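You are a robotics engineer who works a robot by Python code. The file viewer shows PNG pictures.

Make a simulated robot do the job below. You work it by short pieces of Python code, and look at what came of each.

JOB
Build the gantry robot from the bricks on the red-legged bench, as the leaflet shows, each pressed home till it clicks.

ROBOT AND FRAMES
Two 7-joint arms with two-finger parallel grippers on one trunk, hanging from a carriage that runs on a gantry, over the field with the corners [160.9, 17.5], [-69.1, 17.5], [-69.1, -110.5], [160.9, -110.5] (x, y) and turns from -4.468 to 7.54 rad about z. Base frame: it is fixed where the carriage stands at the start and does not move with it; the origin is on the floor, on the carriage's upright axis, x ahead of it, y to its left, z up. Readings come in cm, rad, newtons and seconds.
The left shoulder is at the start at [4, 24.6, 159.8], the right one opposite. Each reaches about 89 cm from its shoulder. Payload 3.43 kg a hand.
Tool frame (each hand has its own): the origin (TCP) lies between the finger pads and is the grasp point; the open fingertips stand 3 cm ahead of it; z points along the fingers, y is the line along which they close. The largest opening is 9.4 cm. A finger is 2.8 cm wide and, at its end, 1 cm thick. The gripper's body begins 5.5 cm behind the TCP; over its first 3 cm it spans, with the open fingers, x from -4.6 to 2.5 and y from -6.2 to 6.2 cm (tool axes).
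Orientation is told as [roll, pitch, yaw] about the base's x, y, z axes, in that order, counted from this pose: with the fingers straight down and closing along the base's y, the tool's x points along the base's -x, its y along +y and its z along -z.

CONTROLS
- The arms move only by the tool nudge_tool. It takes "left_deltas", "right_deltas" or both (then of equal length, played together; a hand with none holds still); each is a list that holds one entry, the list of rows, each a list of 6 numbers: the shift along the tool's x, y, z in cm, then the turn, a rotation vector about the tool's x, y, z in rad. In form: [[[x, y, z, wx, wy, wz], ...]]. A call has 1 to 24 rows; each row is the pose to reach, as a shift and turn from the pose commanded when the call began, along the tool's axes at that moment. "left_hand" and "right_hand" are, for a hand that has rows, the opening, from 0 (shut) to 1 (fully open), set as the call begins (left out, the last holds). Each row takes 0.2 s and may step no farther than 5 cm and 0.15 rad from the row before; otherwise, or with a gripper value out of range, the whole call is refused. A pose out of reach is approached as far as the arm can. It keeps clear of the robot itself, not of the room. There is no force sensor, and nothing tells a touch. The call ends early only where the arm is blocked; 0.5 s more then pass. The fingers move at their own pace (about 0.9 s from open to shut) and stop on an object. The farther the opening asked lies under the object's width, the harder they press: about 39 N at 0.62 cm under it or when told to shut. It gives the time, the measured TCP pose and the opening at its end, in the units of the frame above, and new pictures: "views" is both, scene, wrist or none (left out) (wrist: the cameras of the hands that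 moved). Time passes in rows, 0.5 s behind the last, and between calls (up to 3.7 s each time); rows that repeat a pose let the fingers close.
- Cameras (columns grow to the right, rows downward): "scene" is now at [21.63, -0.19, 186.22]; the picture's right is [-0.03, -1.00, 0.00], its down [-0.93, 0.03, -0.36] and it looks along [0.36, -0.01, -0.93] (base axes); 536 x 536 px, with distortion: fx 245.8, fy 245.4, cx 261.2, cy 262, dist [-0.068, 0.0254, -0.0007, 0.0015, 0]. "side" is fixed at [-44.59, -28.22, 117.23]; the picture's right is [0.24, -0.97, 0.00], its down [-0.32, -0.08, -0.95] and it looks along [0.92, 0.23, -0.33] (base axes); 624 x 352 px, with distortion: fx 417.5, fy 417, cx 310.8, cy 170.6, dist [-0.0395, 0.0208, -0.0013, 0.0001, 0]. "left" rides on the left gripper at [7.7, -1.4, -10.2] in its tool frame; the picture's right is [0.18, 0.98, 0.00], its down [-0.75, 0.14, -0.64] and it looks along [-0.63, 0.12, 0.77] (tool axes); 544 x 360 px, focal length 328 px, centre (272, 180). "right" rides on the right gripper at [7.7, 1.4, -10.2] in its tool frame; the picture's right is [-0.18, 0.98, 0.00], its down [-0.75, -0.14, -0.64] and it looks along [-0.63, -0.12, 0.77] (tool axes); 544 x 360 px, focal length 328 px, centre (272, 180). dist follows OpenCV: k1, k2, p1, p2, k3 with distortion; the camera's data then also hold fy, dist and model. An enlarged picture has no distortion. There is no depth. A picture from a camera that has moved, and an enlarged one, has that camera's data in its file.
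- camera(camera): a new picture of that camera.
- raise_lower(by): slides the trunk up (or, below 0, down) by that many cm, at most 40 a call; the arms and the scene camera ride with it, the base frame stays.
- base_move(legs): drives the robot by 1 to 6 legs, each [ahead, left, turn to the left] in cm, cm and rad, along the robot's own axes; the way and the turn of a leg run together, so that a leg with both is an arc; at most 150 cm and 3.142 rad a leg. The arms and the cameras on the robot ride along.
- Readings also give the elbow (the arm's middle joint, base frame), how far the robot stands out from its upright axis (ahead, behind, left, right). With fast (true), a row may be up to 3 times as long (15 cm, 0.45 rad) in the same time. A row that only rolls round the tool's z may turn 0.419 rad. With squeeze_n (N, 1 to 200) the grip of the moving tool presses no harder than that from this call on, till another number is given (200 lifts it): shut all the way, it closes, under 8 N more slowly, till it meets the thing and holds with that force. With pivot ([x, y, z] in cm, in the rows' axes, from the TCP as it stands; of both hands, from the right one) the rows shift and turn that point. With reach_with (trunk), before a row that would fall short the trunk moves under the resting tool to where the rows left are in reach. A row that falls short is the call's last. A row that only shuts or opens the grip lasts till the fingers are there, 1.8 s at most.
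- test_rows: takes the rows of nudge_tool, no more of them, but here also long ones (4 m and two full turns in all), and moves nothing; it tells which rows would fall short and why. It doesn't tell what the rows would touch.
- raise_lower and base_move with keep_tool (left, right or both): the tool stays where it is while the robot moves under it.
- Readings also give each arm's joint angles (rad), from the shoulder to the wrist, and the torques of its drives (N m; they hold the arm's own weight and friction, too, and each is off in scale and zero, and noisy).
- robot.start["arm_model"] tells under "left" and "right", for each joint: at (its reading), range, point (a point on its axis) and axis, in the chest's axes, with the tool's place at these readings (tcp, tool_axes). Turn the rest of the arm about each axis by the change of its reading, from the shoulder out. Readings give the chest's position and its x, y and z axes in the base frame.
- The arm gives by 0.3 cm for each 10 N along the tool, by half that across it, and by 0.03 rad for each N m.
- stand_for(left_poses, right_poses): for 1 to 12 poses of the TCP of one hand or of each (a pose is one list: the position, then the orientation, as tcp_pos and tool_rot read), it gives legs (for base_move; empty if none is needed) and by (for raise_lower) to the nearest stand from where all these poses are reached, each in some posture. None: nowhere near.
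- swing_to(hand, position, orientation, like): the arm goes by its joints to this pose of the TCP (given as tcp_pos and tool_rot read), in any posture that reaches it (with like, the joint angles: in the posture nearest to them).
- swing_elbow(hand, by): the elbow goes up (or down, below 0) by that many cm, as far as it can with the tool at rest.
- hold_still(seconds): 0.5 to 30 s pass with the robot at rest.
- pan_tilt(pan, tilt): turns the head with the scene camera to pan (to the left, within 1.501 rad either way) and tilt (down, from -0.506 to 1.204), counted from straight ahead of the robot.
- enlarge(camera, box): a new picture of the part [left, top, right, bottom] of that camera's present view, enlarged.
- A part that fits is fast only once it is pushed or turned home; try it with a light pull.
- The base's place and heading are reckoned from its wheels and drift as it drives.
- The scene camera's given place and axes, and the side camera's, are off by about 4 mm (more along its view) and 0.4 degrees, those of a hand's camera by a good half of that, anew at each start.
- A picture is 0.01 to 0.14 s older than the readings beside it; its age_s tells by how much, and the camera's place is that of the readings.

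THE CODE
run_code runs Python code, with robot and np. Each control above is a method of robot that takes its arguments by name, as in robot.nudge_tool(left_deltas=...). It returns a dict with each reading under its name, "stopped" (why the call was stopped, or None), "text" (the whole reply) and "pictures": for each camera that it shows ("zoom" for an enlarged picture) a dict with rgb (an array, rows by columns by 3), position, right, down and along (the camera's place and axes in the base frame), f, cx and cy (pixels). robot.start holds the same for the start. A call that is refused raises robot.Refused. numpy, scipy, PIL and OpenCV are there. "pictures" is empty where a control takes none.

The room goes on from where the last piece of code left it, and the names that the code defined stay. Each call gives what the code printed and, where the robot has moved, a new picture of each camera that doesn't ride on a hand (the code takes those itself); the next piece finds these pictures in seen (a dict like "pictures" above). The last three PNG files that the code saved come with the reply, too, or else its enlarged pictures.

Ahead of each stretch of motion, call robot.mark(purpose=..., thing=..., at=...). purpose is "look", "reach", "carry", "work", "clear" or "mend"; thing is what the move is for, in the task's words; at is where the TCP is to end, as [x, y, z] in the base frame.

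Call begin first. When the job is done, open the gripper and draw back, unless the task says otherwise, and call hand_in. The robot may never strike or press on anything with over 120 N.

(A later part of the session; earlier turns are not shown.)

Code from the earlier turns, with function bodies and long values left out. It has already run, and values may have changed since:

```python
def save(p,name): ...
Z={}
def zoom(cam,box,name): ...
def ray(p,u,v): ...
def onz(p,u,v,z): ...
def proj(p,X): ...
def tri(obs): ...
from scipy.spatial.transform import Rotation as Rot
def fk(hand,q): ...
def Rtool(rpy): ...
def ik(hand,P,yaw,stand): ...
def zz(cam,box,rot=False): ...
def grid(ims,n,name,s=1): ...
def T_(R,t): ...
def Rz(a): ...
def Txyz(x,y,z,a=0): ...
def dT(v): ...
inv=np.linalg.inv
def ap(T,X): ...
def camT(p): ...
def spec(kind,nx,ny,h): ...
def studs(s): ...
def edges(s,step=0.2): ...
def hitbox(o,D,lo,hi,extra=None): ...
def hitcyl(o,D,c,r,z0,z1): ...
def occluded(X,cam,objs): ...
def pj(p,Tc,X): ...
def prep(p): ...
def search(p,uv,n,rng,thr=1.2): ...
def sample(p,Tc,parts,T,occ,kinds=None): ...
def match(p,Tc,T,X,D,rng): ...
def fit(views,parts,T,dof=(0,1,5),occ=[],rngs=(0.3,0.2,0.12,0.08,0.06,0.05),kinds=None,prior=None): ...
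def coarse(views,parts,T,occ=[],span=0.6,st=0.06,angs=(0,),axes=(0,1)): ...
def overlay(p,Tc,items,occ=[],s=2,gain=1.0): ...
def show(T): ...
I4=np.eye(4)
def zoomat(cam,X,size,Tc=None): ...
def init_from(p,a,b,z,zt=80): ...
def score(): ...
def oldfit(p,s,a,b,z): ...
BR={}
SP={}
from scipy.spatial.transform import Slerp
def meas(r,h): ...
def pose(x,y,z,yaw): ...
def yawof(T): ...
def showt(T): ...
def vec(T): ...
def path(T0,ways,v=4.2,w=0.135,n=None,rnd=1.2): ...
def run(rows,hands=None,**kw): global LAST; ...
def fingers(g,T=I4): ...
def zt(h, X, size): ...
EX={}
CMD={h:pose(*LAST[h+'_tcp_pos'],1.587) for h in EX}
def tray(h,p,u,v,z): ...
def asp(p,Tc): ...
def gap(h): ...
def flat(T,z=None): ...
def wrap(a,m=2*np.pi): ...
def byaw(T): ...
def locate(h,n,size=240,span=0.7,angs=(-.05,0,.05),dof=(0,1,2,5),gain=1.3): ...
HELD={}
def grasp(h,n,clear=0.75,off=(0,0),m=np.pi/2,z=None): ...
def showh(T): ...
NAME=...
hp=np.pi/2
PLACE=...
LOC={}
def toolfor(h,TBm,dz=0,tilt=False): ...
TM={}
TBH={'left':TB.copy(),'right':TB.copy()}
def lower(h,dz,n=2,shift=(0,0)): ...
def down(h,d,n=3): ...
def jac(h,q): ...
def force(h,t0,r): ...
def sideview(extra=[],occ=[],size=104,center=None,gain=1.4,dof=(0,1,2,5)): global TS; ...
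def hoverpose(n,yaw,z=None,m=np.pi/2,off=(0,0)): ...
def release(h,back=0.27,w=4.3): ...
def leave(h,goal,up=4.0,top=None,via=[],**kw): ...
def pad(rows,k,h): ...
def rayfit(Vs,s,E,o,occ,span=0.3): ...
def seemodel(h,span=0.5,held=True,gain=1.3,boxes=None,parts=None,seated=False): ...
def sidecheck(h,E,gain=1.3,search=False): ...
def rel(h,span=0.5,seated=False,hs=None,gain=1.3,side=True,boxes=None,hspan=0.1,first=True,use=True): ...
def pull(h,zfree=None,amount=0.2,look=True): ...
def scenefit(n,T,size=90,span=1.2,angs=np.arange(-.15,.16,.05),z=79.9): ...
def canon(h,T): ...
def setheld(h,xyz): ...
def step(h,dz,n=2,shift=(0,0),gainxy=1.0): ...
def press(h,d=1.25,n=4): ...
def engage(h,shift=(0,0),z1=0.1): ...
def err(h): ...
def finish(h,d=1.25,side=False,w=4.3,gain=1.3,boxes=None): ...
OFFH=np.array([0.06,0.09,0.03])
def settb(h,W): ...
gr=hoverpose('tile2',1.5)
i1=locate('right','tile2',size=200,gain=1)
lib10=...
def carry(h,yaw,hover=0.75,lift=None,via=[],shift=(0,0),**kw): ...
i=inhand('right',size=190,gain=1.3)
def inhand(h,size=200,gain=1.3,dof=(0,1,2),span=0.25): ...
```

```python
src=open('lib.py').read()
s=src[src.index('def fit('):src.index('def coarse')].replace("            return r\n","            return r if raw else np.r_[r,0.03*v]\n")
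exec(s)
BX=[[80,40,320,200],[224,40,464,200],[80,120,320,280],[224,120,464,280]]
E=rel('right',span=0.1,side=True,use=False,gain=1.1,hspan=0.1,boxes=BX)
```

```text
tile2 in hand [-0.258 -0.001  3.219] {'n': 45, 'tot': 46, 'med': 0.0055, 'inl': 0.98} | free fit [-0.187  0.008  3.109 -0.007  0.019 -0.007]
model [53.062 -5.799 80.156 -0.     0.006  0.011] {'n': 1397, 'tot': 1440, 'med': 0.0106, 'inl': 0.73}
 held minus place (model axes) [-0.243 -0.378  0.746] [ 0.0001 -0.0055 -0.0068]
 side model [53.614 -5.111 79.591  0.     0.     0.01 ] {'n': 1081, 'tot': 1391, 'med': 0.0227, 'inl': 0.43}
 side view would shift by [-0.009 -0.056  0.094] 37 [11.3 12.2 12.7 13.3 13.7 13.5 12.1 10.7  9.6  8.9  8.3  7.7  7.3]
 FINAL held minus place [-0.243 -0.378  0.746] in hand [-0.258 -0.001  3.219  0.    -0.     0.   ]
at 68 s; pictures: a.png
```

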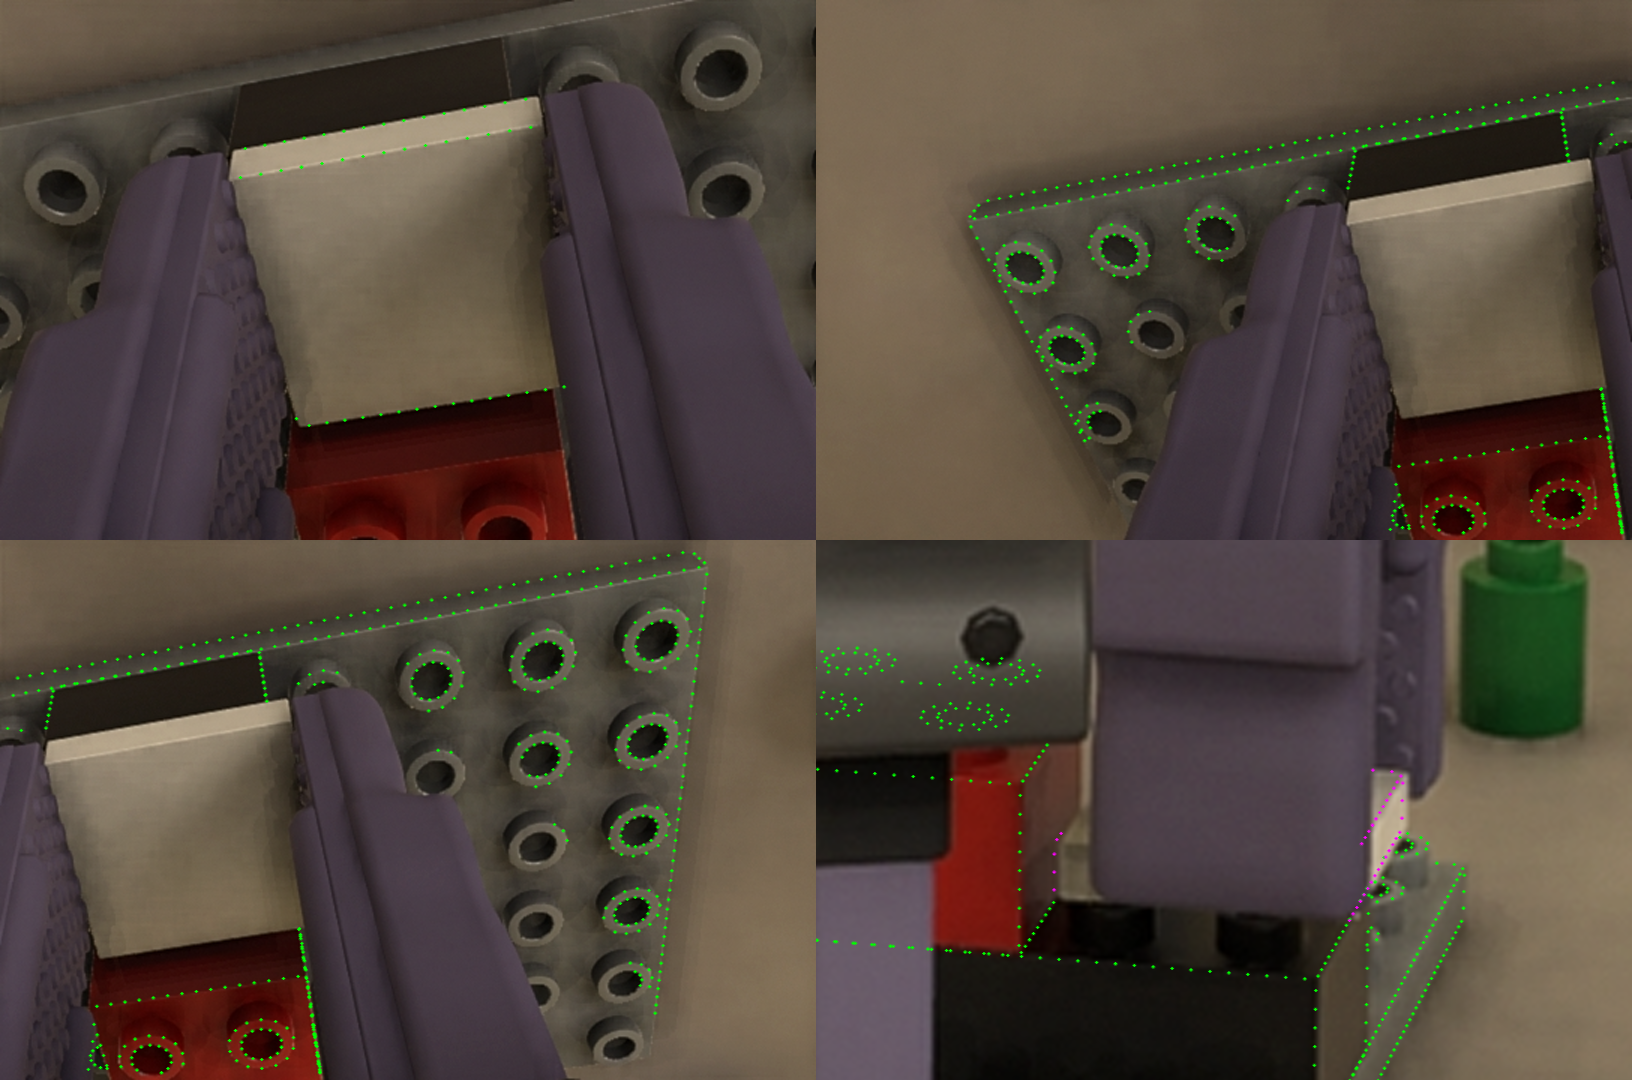

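```python
setheld('right',[-0.21,0,3.14])
robot.mark(purpose='carry',thing=NAME['tile2'],at=[float(v) for v in toolfor('right',CMD['right']@TM['right'])[:3,3]])
step('right',0.58,shift=(0,-0.03))
E=rel('right',span=0.15,first=False,side=True,gain=1.1,boxes=BX)
assert abs(err('right')[:2]).max()<0.15
engage('right')
E=rel('right',span=0.15,first=False,side=True,gain=1.1,boxes=BX)
```

```text
step [ 0.241  0.399 -0.247] 0.0068
right t 69.0 at [53.04  -9.37  86.4   -0.005 -0.001  1.581] err [-0.077 -0.132 -0.036  0.001 -0.005 -0.001] gap 3.1
force [-0.2 -0.3  0.2]
model [53.035 -5.852 80.198 -0.001  0.005  0.01 ] {'n': 1350, 'tot': 1395, 'med': 0.0079, 'inl': 0.81}
 held minus place (model axes) [0.032 0.02  0.536] [ 0.0009 -0.0055  0.0011]
 slip in the fingers [-0.005  0.001  0.   ] {'n': 44, 'tot': 45, 'med': 0.0121, 'inl': 0.98}
 side model [53.614 -5.098 79.591  0.     0.     0.011] {'n': 1070, 'tot': 1372, 'med': 0.0217, 'inl': 0.43}
 side view would shift by [-0.006 -0.041  0.069] 38 [14.5 14.3 14.6 15.  15.  15.1 14.9 13.8 11.8 10.3  9.5  8.7  7.9]
 FINAL held minus place [0.032 0.02  0.536] in hand [-0.21  0.    3.14  0.   -0.    0.  ]
engage [-0.034 -0.021 -0.436]
right t 69.8 at [53.03  -9.35  86.14  -0.005 -0.001  1.581] err [-0.053 -0.091  0.14   0.001 -0.005  0.   ] gap 3.1
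force [ 2.9  2.1 -9.1]
model [53.02  -5.845 79.889 -0.001  0.006  0.011] {'n': 1317, 'tot': 1367, 'med': 0.0081, 'inl': 0.8}
 held minus place (model axes) [ 0.008 -0.007  0.408] [ 0.001  -0.0057 -0.0013]
 slip in the fingers [-0.005  0.001  0.   ] {'n': 44, 'tot': 45, 'med': 0.0129, 'inl': 0.98}
 side model [53.613 -5.076 79.59   0.     0.     0.013] {'n': 1048, 'tot': 1354, 'med': 0.0225, 'inl': 0.42}
 side view would shift by [-0.001 -0.005  0.009] 38 [15.2 15.3 15.6 15.8 16.  16.3 16.5 15.3 13.2 11.3 10.   9.1  8.3]
 FINAL held minus place [ 0.008 -0.007  0.408] in hand [-0.21  0.    3.14  0.   -0.    0.  ]
at 70 s; pictures: scene, side, a.png
```

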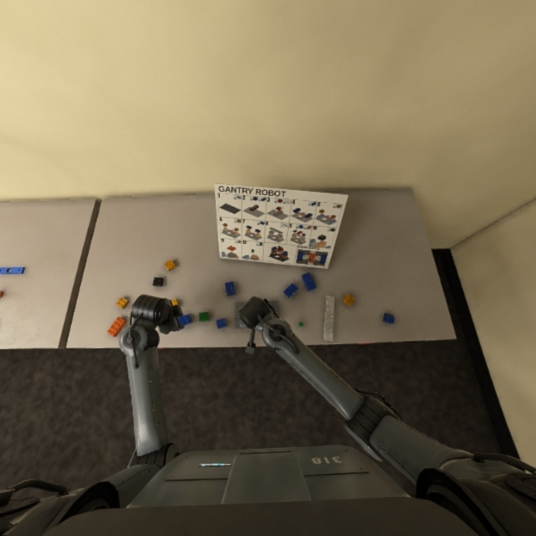

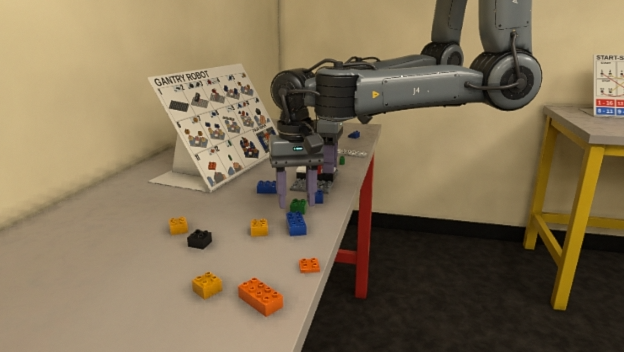

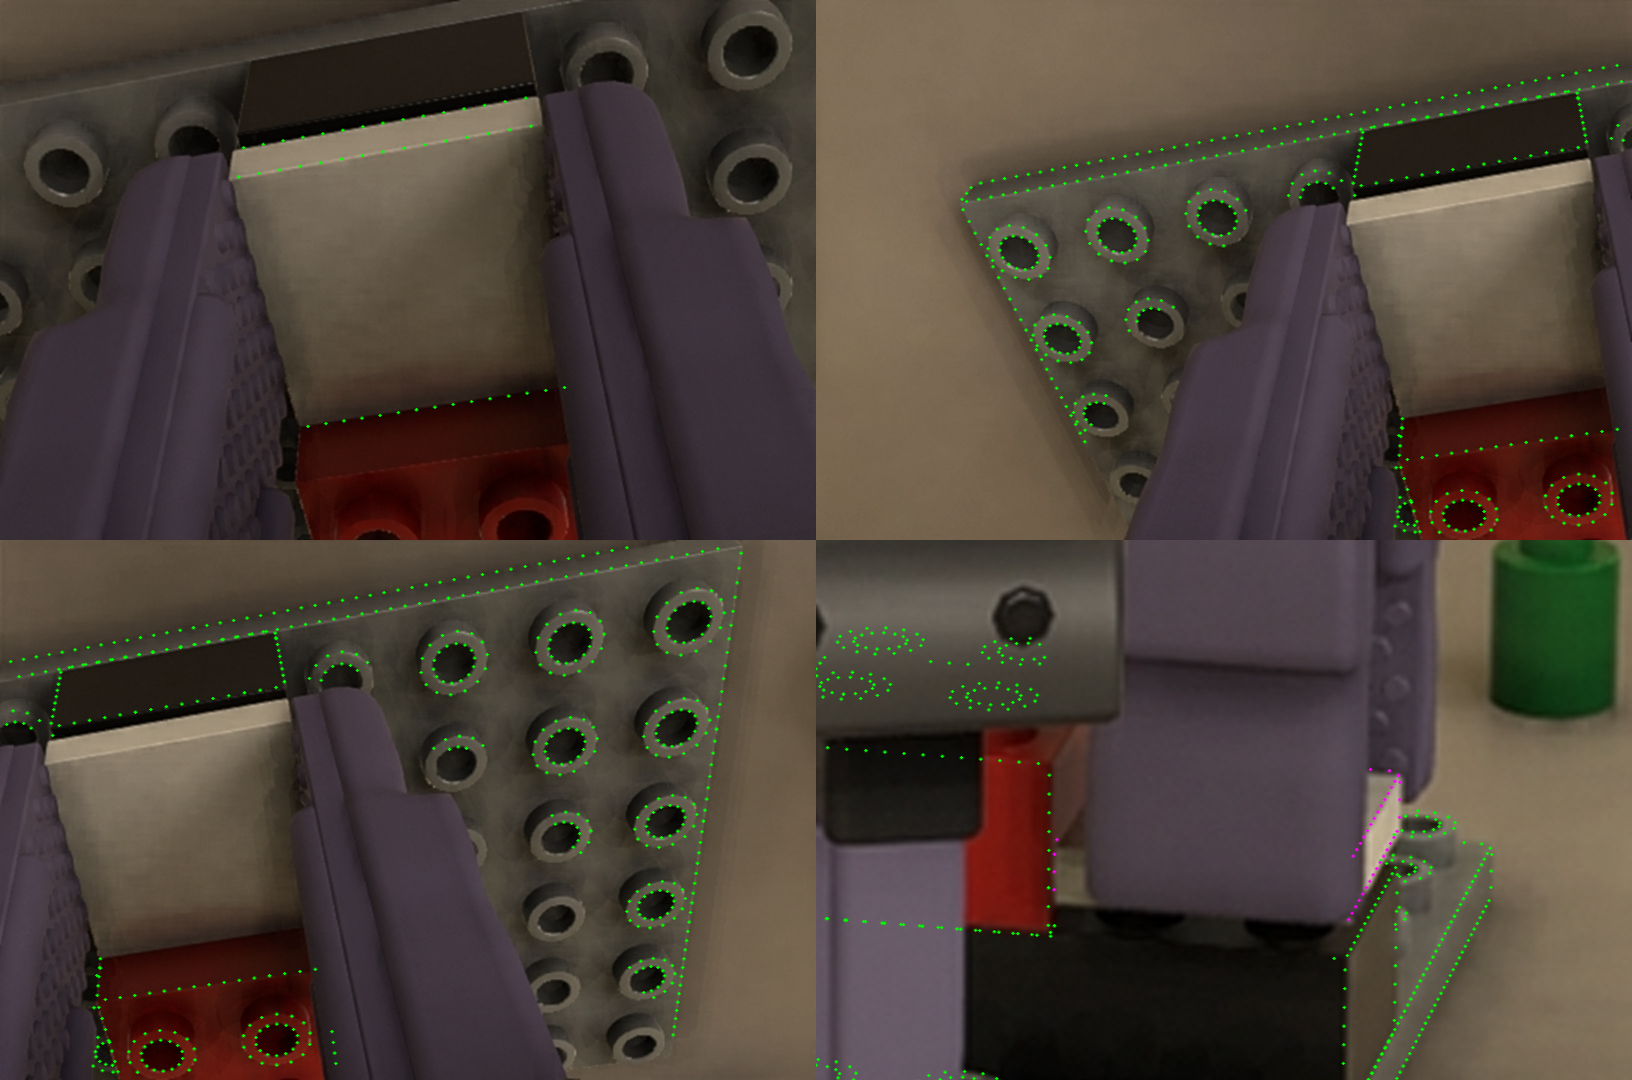

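```python
e0=err('right');press('right',1.25);rel('right',span=0.15,first=False,side=True,gain=1.1,boxes=BX);print('DROP',e0[2]-err('right')[2])
```

```text
right t 70.9 at [53.02  -9.34  85.82  -0.004 -0.001  1.583] err [-0.063 -0.081  1.07   0.001 -0.004  0.002] gap 3.08
torques [4.5, -1.3, 1.25, 1.24, 0.02, 1.59, 0.07]
force [  6.8   4.4 -27.9]
model [53.031 -5.86  79.062 -0.     0.007  0.009] {'n': 1247, 'tot': 1279, 'med': 0.0076, 'inl': 0.8}
 held minus place (model axes) [ 0.003  0.011 -0.012] [ 0.0001 -0.0071  0.0007]
 slip in the fingers [-0.029  0.002  0.   ] {'n': 36, 'tot': 37, 'med': 0.0065, 'inl': 0.97}
 side model [53.613 -5.022 79.572  0.     0.     0.013] {'n': 1050, 'tot': 1349, 'med': 0.0219, 'inl': 0.43}
 side view would shift by [-0.006 -0.041  0.069] 38 [14.  14.3 15.6 16.7 17.7 17.6 16.4 14.2 12.2 11.2 10.1  9.1  8.1]
 FINAL held minus place [ 0.003  0.011 -0.012] in hand [-0.21  0.    3.14  0.   -0.    0.  ]
DROP 0.42014048282500616
at 71 s; pictures: scene, side, a.png
```

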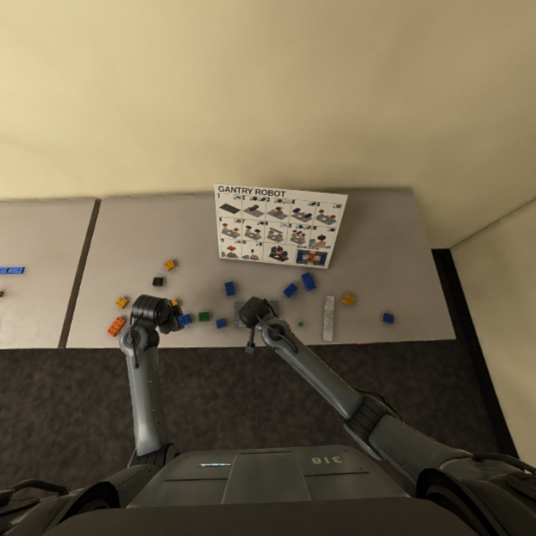

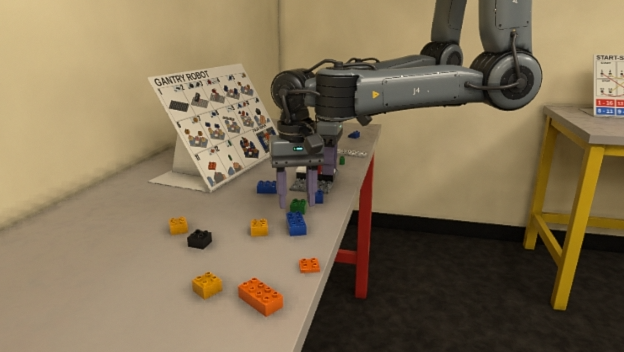

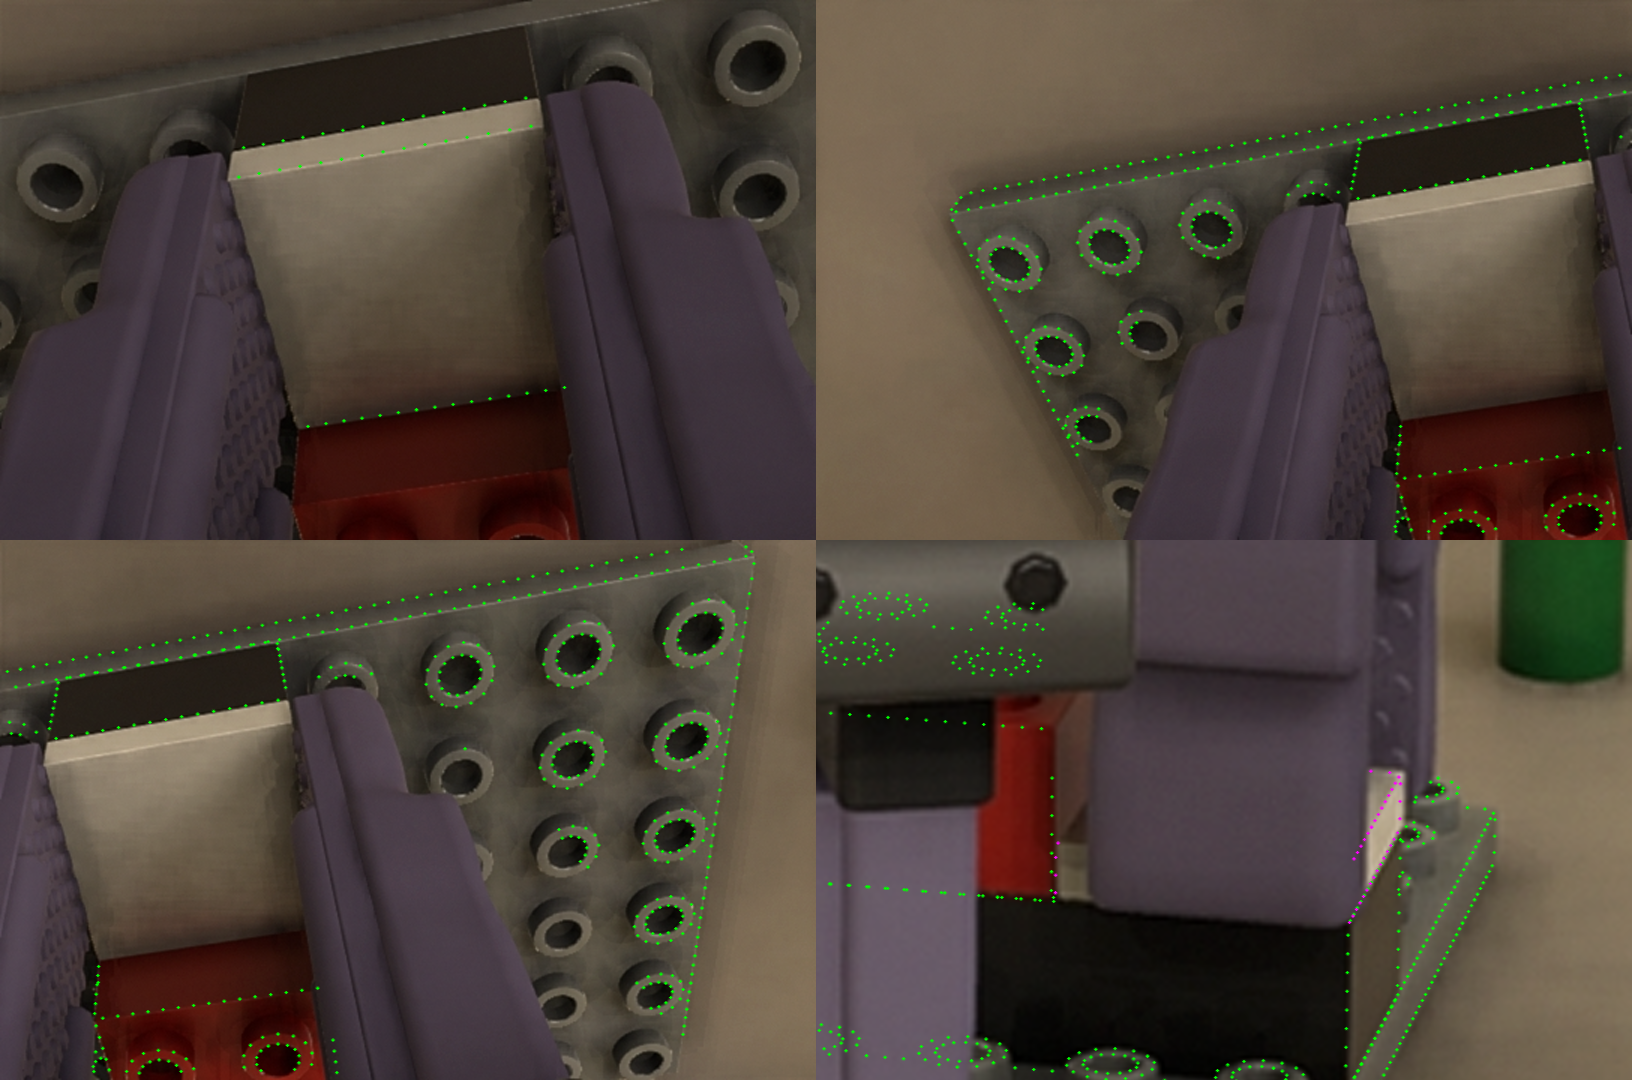

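```python
def letgo(h,w=4.3,boxes=None):
    n=HELD[h][0];zfree=TBH[h][2,3];W=CMD[h]@TM[h];before=TM[h].copy();HELD[h]=(n,TM[h]@LOC[n])
    down(h,-(zfree-W[2,3]+0.2),n=2);seemodel(h,span=0.1,seated=True,boxes=boxes);print('PULL: model moved in the hand by',show(inv(before)@TM[h]))
    assert abs(err(h)[2])<0.05,'came off'
    W=CMD[h]@TM[h];release(h,back=max(0,W[2,3]-zfree),w=w);settb(h,W)
def finish(h,d=1.25,side=False,w=4.3,gain=1.3,boxes=None):
    e0=err(h);assert e0[2]<0.42,('not engaged',e0)
    press(h,d);rel(h,span=0.15,first=False,side=side,gain=gain,boxes=boxes);e1=err(h);print('DROP',round(e0[2]-e1[2],3))
    assert e1[2]<0.06 and e0[2]-e1[2]>0.29,'not home'
    letgo(h,w,boxes)
def reach(h,n,yaw,m=np.pi/2,w=None,up=3.5,via=[],z=None,off=(0,0)):
    g=hoverpose(n,yaw,m=m,z=z,off=off);print('to',showt(g));a=g.copy();a[2,3]+=0.9;b=g.copy();b[2,3]+=0.25
    robot.mark(purpose='reach',thing=NAME[n],at=[float(v) for v in g[:3,3]])
    run({h:leave(h,a,up=up,via=via)+[b,g]},{h:w/9.4} if w else None)
letgo('right',boxes=BX)
print(show(BR['b24b']))
reach('right','b24b',1.9,m=np.pi,w=4.7,up=4.2)
i1=locate('right','b24b',size=260);i2=locate('left','b24a',size=260,span=0.1)
grasp('left','b24a',clear=0.75)
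i3=inhand('left',size=260);grid([i1,i2,i3],2,'b.png')
carry('left',np.pi/2)
E=rel('left',span=0.3,side=True,use=False)
```

```text
right t 71.6 at [52.97  -9.39  86.05  -0.003  0.     1.581] err [-0.113 -0.131 -0.036  0.    -0.003  0.   ] gap 3.08
torques [8.43, -5.92, 0.81, 9.34, -0.17, -0.02, 0.0]
model [53.028 -5.869 80.443  0.     0.007  0.009] {'n': 1256, 'tot': 1280, 'med': 0.0087, 'inl': 0.77}
 held minus place (model axes) [ 0.005  0.009 -0.044] [-0.0005 -0.0001  0.0006]
PULL: model moved in the hand by [-0.003 -0.008  0.045  0.001  0.    -0.001]
right t 72.1 at [53.09  -9.35  85.8   -0.003  0.     1.581] err [ 0.007 -0.091 -0.041  0.    -0.003  0.   ] gap 3.08
right t 72.9 at [53.07  -9.34  85.83  -0.003  0.     1.581] err [-0.013 -0.081 -0.011  0.    -0.003  0.   ] gap 4.27
[72.361  5.367 79.9    0.     0.    -1.229]
to [72.361  5.367 88.02   0.     0.     1.912]
right t 75.6 at [72.3    5.36  87.91   0.002  0.003  1.913] err [-0.061 -0.007 -0.11  -0.003  0.001  0.001] gap 4.65
b24b found [72.596  5.681 80.103  0.     0.    -1.235] {'n': 354, 'tot': 358, 'med': 0.0089, 'inl': 0.9} shift [0.24 0.31 0.2 ]
b24a found [26.078 -8.014 79.99   0.     0.     0.416] {'n': 388, 'tot': 389, 'med': 0.0063, 'inl': 0.84} shift [ 0.03 -0.02 -0.06]
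left t 76.8 at [25.95  -8.16  83.83   0.002  0.002  0.42 ] err [-0.109 -0.132 -0.02   0.001  0.003  0.004] gap 4.49
left t 77.7 at [25.96  -8.14  83.83   0.003  0.002  0.42 ] err [-0.099 -0.112 -0.02   0.002  0.003  0.004] gap 3.04
b24a in hand [ 0.035 -0.003  3.82 ] {'n': 310, 'tot': 314, 'med': 0.0048, 'inl': 0.94} | free fit [ 0.026 -0.001  3.826 -0.001 -0.002  0.003]
left t 81.2 at [46.53  -5.8   85.34   0.     0.003  1.582] err [-0.035  0.179  0.005 -0.003 -0.    -0.   ] gap 3.04
b24a in hand [ 0.038 -0.003  3.806] {'n': 302, 'tot': 313, 'med': 0.0054, 'inl': 0.91} | free fit [ 0.038 -0.025  3.8    0.009 -0.001  0.005]
model [52.988 -6.051 80.063 -0.005 -0.001  0.005] {'n': 910, 'tot': 926, 'med': 0.0077, 'inl': 0.91}
 held minus place (model axes) [-0.018  0.056  0.831] [0.0052 0.0006 0.004 ]
 side model [53.613 -5.089 79.593  0.     0.     0.011] {'n': 809, 'tot': 846, 'med': 0.0206, 'inl': 0.57}
 side view would shift by [ 0.005 -0.02   0.034] 216 [5.2 5.3 5.8 6.8 8.1 9.1 8.2 6.4 5.  4.8 5.  5.2 4.7]
 FINAL held minus place [-0.018  0.056  0.831] in hand [ 0.038 -0.003  3.806  0.    -0.     0.003]
at 81 s; pictures: scene, side, b.png, a.png
```

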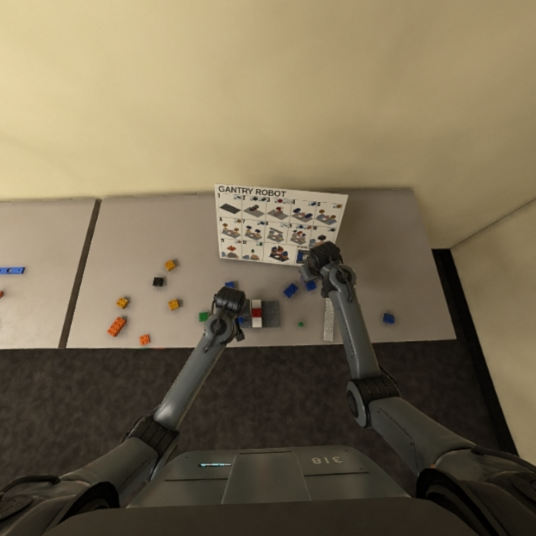

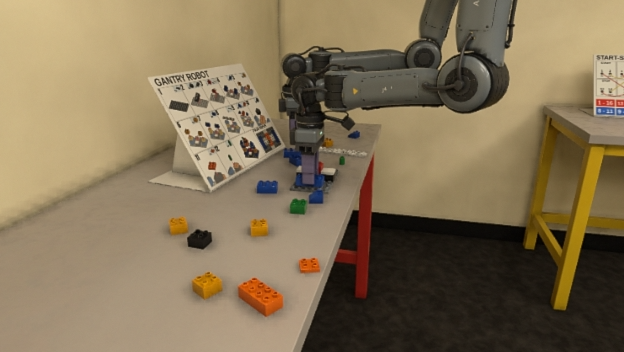

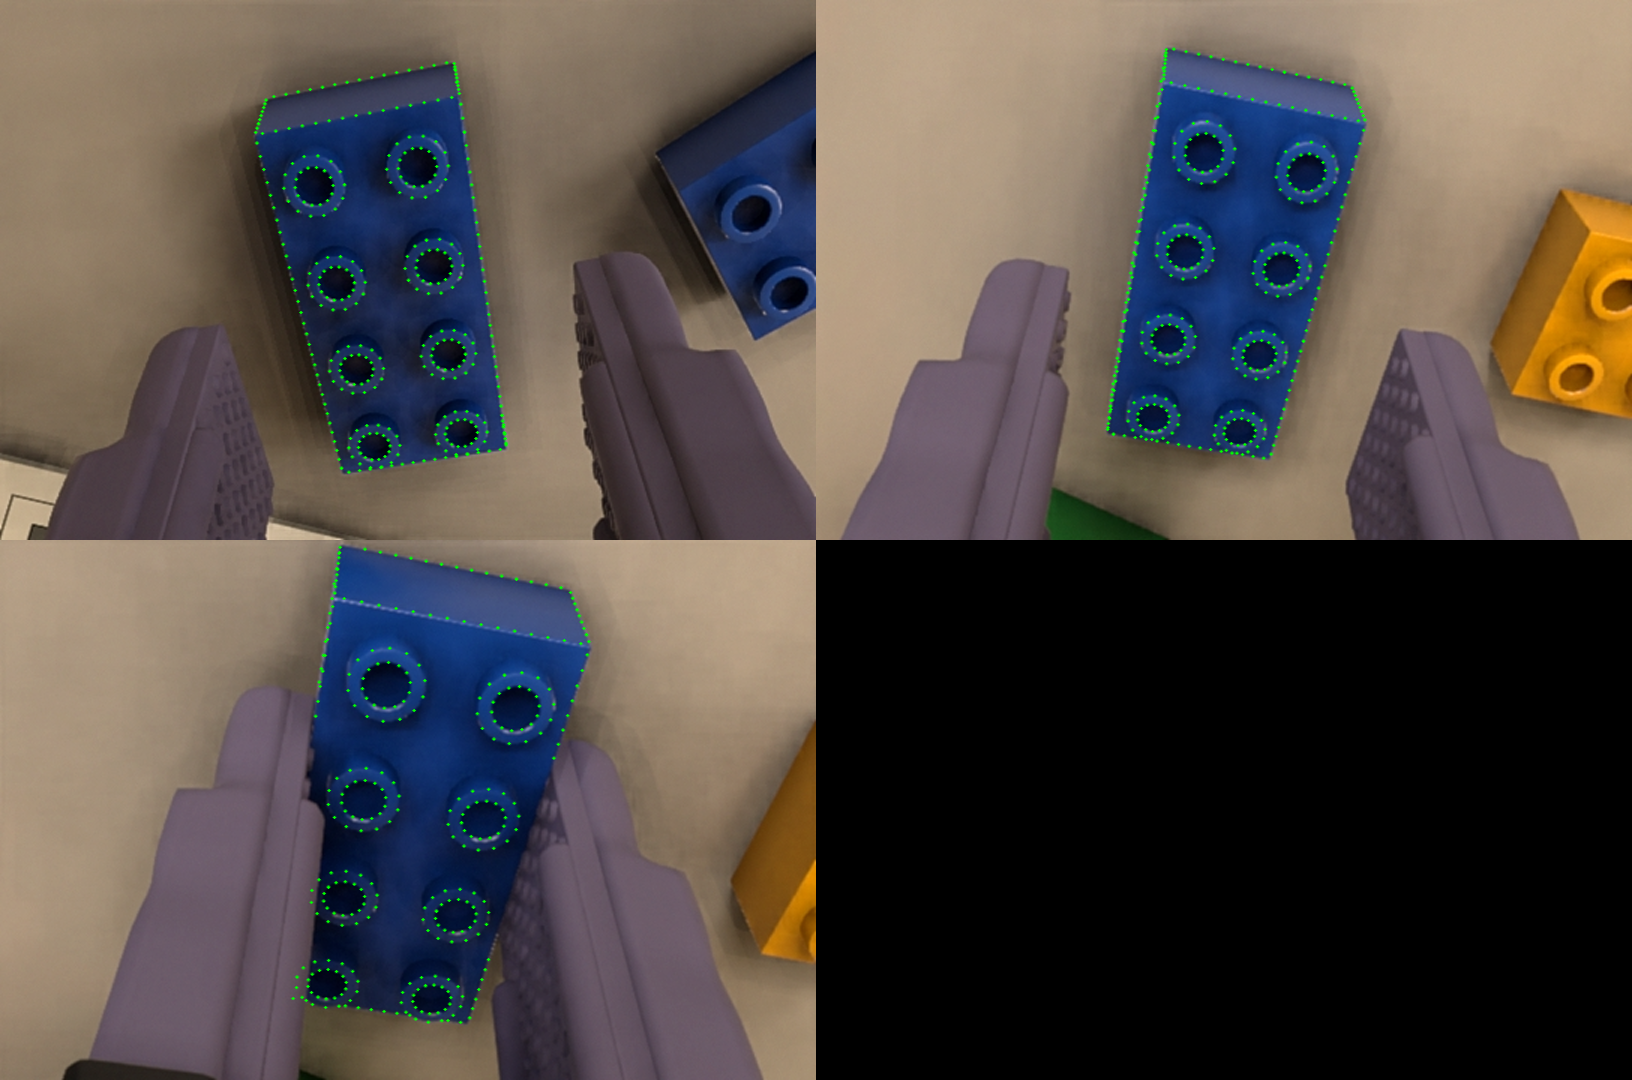

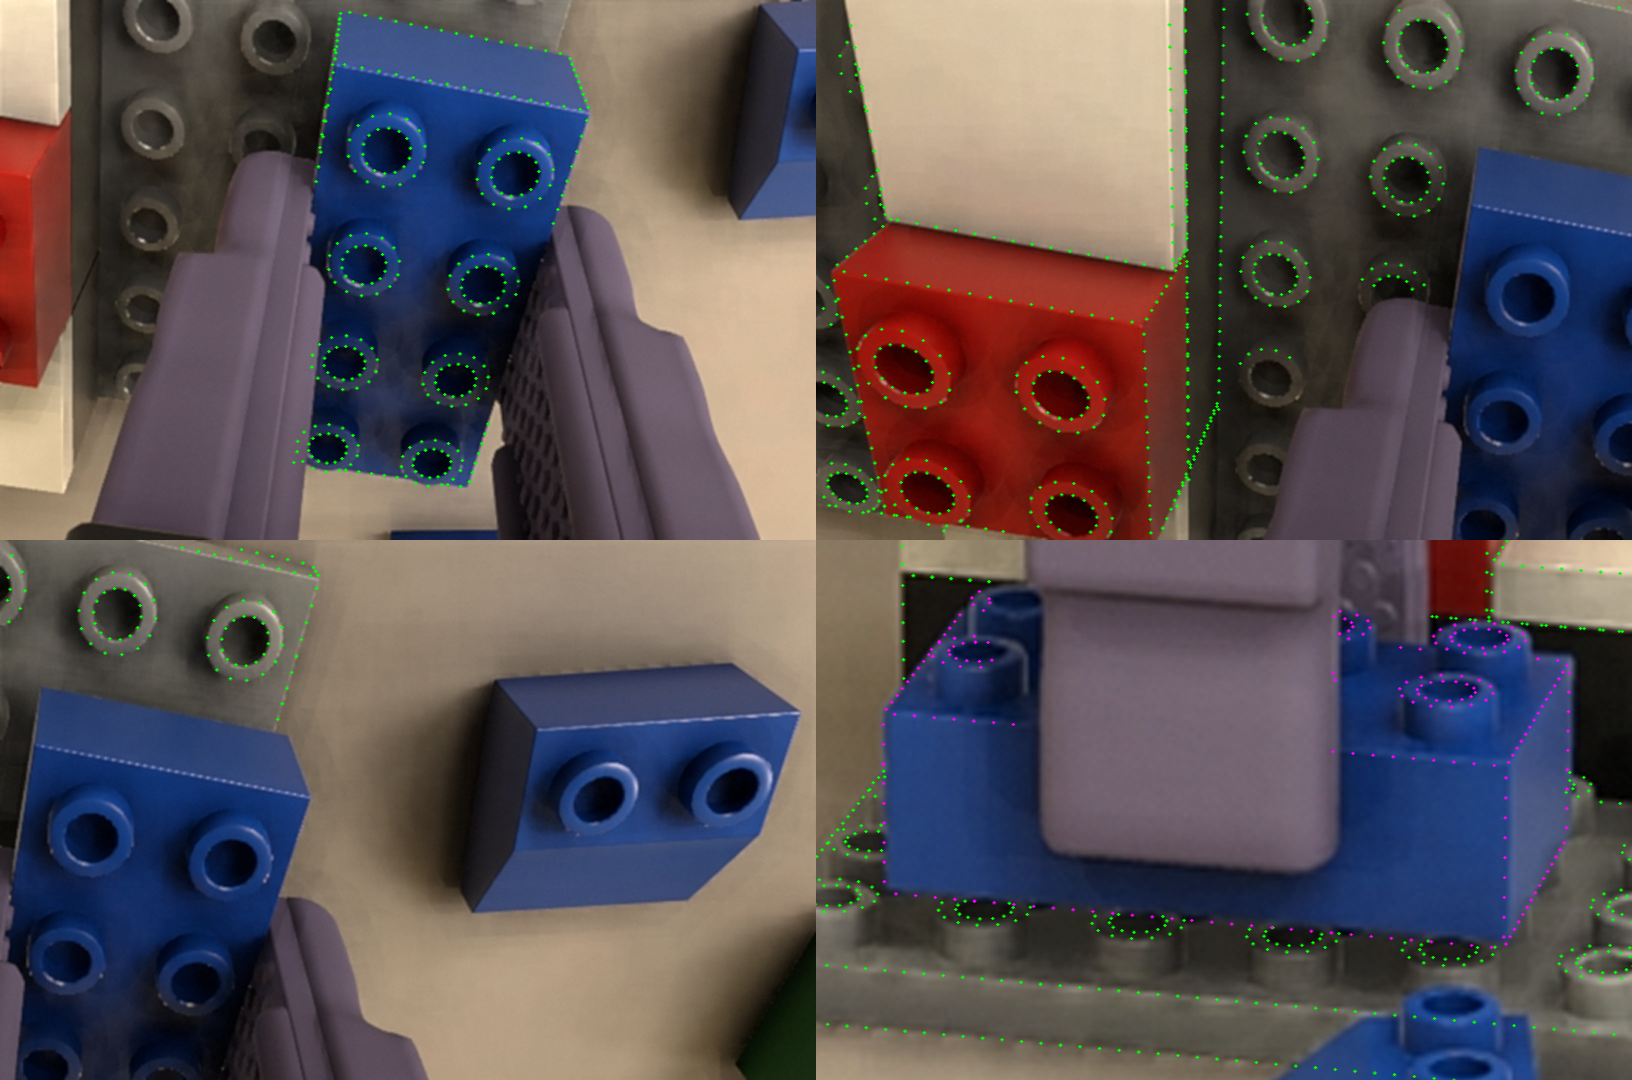

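```python
src=open('lib8.py').read()
s=src[src.index('def seemodel'):src.index('def sidecheck')].replace("boxes=boxes or [[60,0,300,160],[244,0,484,160],[60,100,300,260],[244,100,484,260]]","boxes=boxes or autoboxes(h,parts,Tm,oc)")
exec(s)
def autoboxes(h,parts,Tm,oc):
    p=dict(f=327.6,cx=272,cy=180,rgb=np.zeros((360,544,3)));X,D,K=sample(p,EX[h],parts,Tm,oc);uv=pj(p,EX[h],ap(Tm,X));out=[]
    for k in range(4):
        best=(0,None,None)
        for l in range(0,305,16):
            for t in range(0,141,14):
                m=(uv[:,0]>l+4)&(uv[:,0]<l+236)&(uv[:,1]>t+4)&(uv[:,1]<t+156)
                if m.sum()>best[0]: best=(m.sum(),[l,t,l+240,t+160],m)
        if best[1] is None or (best[0]<25 and k>=2): break
        out.append(best[1]);uv=uv[~best[2]]
    while len(out)<2: out.append([152,20,392,180])
    return out
setheld('left',[0.05,-0.005,3.785])
engage('left')
E=rel('left',span=0.15,first=False,side=False)
finish('left',d=1.55,side=True)
```

```text
engage [ 0.017 -0.048 -0.751]
left t 82.0 at [46.45  -6.05  84.98  -0.002  0.001  1.584] err [-0.132 -0.023  0.396 -0.001 -0.002  0.006] gap 3.04
force [  4.7  -0.9 -11.2]
model [53.097 -6.04  79.731 -0.006  0.006  0.003] {'n': 1097, 'tot': 1120, 'med': 0.0074, 'inl': 0.91}
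 held minus place (model axes) [-0.116 -0.021  0.389] [ 0.0063 -0.006   0.0011]
 slip in the fingers [-0.    -0.001  0.   ] {'n': 307, 'tot': 313, 'med': 0.0061, 'inl': 0.89}
 FINAL held minus place [-0.116 -0.021  0.389] in hand [ 0.05  -0.005  3.785  0.    -0.     0.003]
left t 83.1 at [46.54  -5.95  84.49  -0.004  0.004  1.581] err [-0.042  0.077  1.456 -0.004 -0.004  0.003] gap 3.04
torques [0.99, -0.39, -0.48, -3.01, -0.16, 2.06, 0.08]
force [  8.1  -3.  -37.8]
model [53.1   -6.112 78.534 -0.005  0.004  0.004] {'n': 1486, 'tot': 1515, 'med': 0.0084, 'inl': 0.9}
 held minus place (model axes) [-0.115  0.057  0.048] [ 0.0054 -0.0043  0.0006]
 slip in the fingers [-0.099  0.06   0.   ] {'n': 277, 'tot': 312, 'med': 0.0273, 'inl': 0.38}
 side model [53.613 -5.063 79.596  0.     0.     0.011] {'n': 706, 'tot': 761, 'med': 0.0192, 'inl': 0.59}
 side view would shift by [ 0.033 -0.151  0.257] 216 [5.2 5.  4.8 4.7 4.6 4.8 4.4 3.8 3.4 3.6 3.8 3.7 4. ]
 FINAL held minus place [-0.115  0.057  0.048] in hand [ 0.05  -0.005  3.785 -0.    -0.     0.003]
DROP 0.341
left t 83.9 at [46.6   -6.01  84.87   0.001  0.003  1.584] err [ 0.018  0.017  0.107 -0.003  0.001  0.006] gap 3.04
torques [8.35, -4.44, -0.46, 7.68, -0.12, 0.17, 0.02]
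model [53.098 -5.931 80.112 -0.006  0.004  0.006] {'n': 1077, 'tot': 1102, 'med': 0.0074, 'inl': 0.92}
 held minus place (model axes) [ 0.    -0.169  0.152] [ 0.0007  0.0003 -0.0021]
PULL: model moved in the hand by [-0.     0.182 -0.15  -0.001 -0.     0.002]
Traceback (most recent call last):
  File "code51", line 20, in <module>
    finish('left',d=1.55,side=True)
    ~~~~~~^^^^^^^^^^^^^^^^^^^^^^^^^
  File "code50", line 11, in finish
    letgo(h,w,boxes)
    ~~~~~^^^^^^^^^^^
  File "code50", line 5, in letgo
    assert abs(err(h)[2])<0.05,'came off'
           ^^^^^^^^^^^^^^^^^^^
AssertionError: came off
at 84 s; pictures: scene, side, a.png
```

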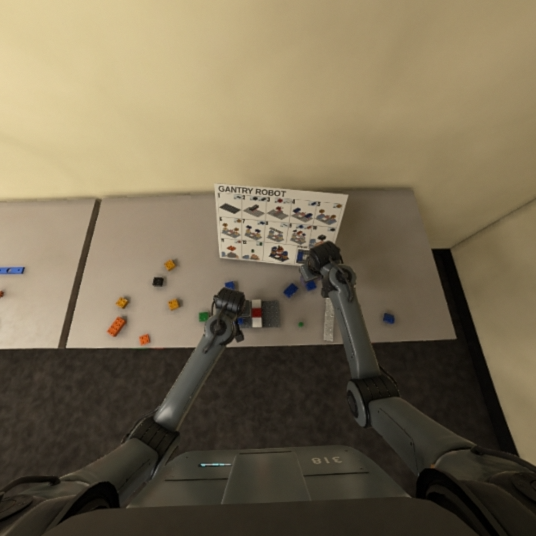

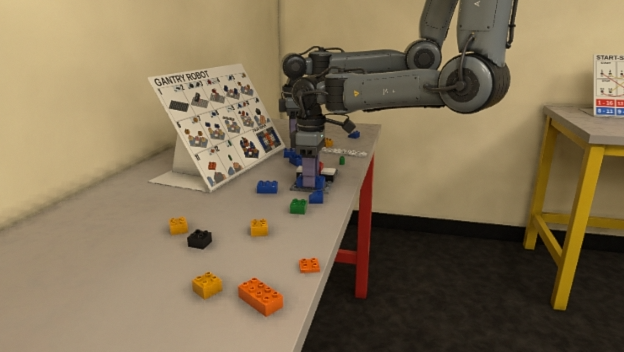

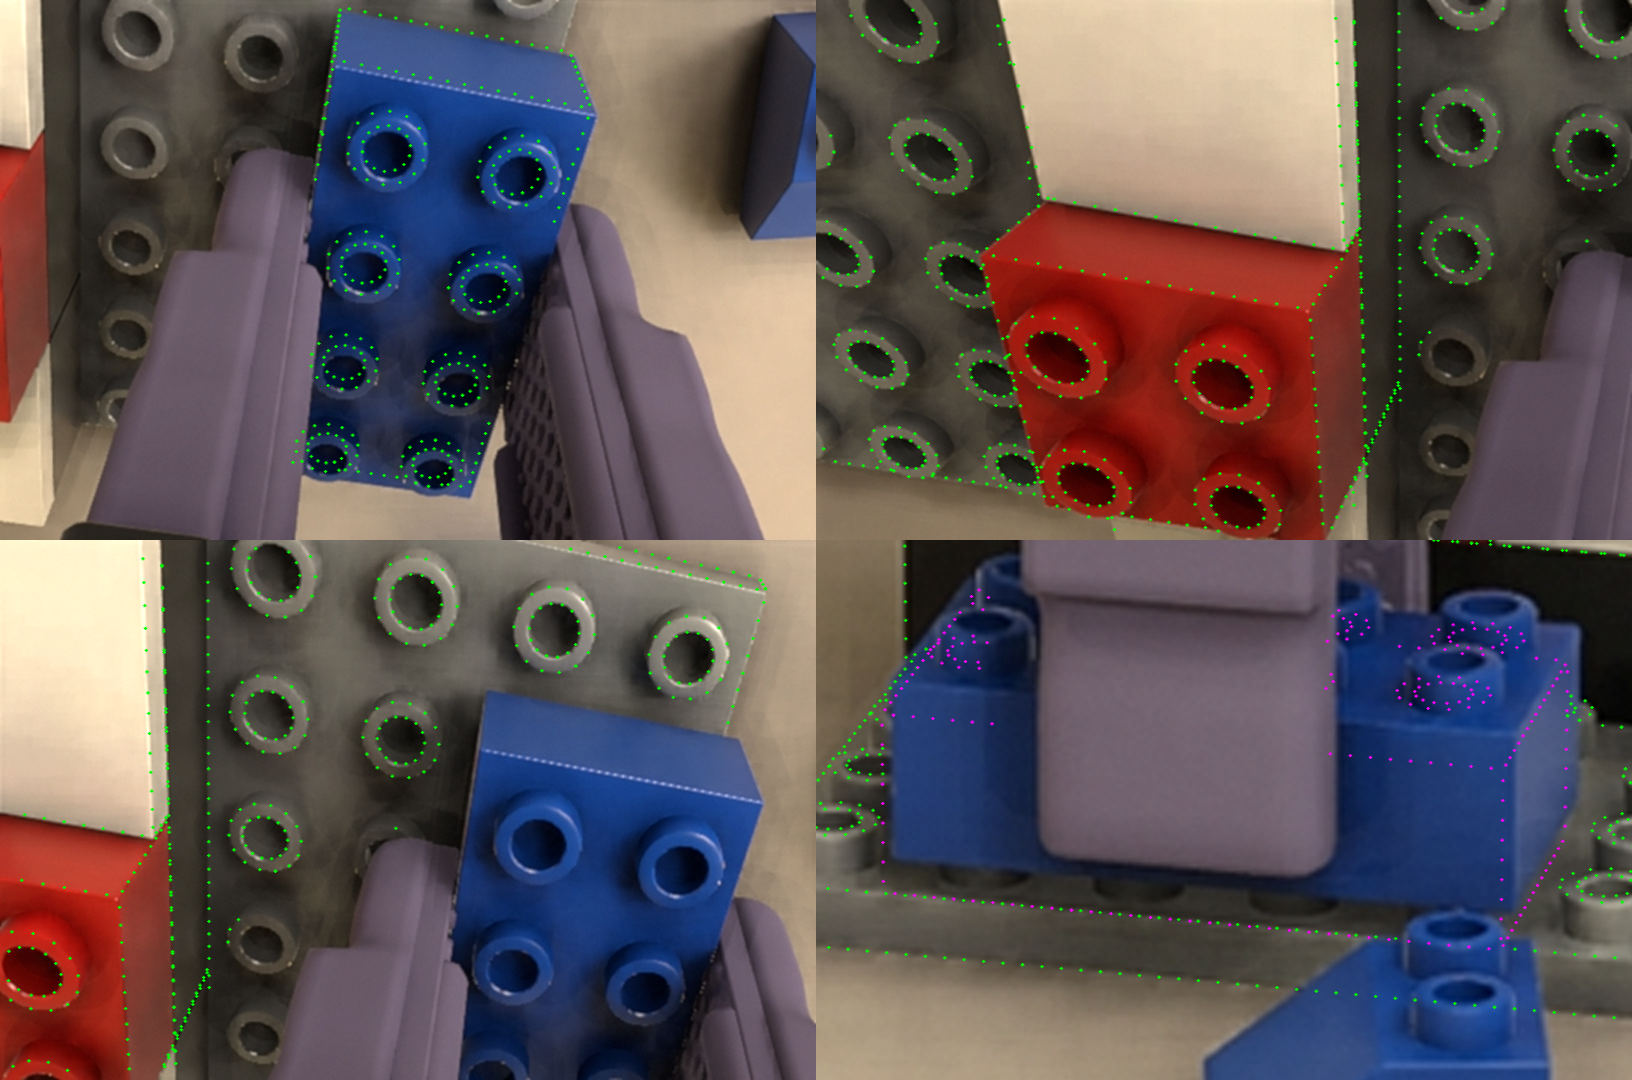

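```python
setheld('left',[0.12,0,3.45])
E=rel('left',span=0.2,side=True,use=False,hspan=0.2)
```

```text
b24a in hand [ 0.12  -0.002  3.451] {'n': 303, 'tot': 314, 'med': 0.0042, 'inl': 0.91} | free fit [ 0.116 -0.016  3.452  0.007 -0.002  0.003]
model [53.098 -5.931 80.113 -0.006  0.004  0.006] {'n': 1079, 'tot': 1103, 'med': 0.0073, 'inl': 0.92}
 held minus place (model axes) [-0.12  -0.184  0.533] [ 0.0061 -0.004  -0.0015]
 side model [53.614 -5.096 79.608  0.     0.     0.013] {'n': 748, 'tot': 780, 'med': 0.0181, 'inl': 0.62}
 side view would shift by [ 0.006 -0.025  0.043] 200 [5.1 5.2 5.9 7.1 8.7 9.5 8.2 6.6 5.6 5.2 5.1 5.  4.7]
 FINAL held minus place [-0.12  -0.184  0.533] in hand [ 0.12  -0.002  3.451 -0.    -0.     0.003]
at 84 s; pictures: a.png
```

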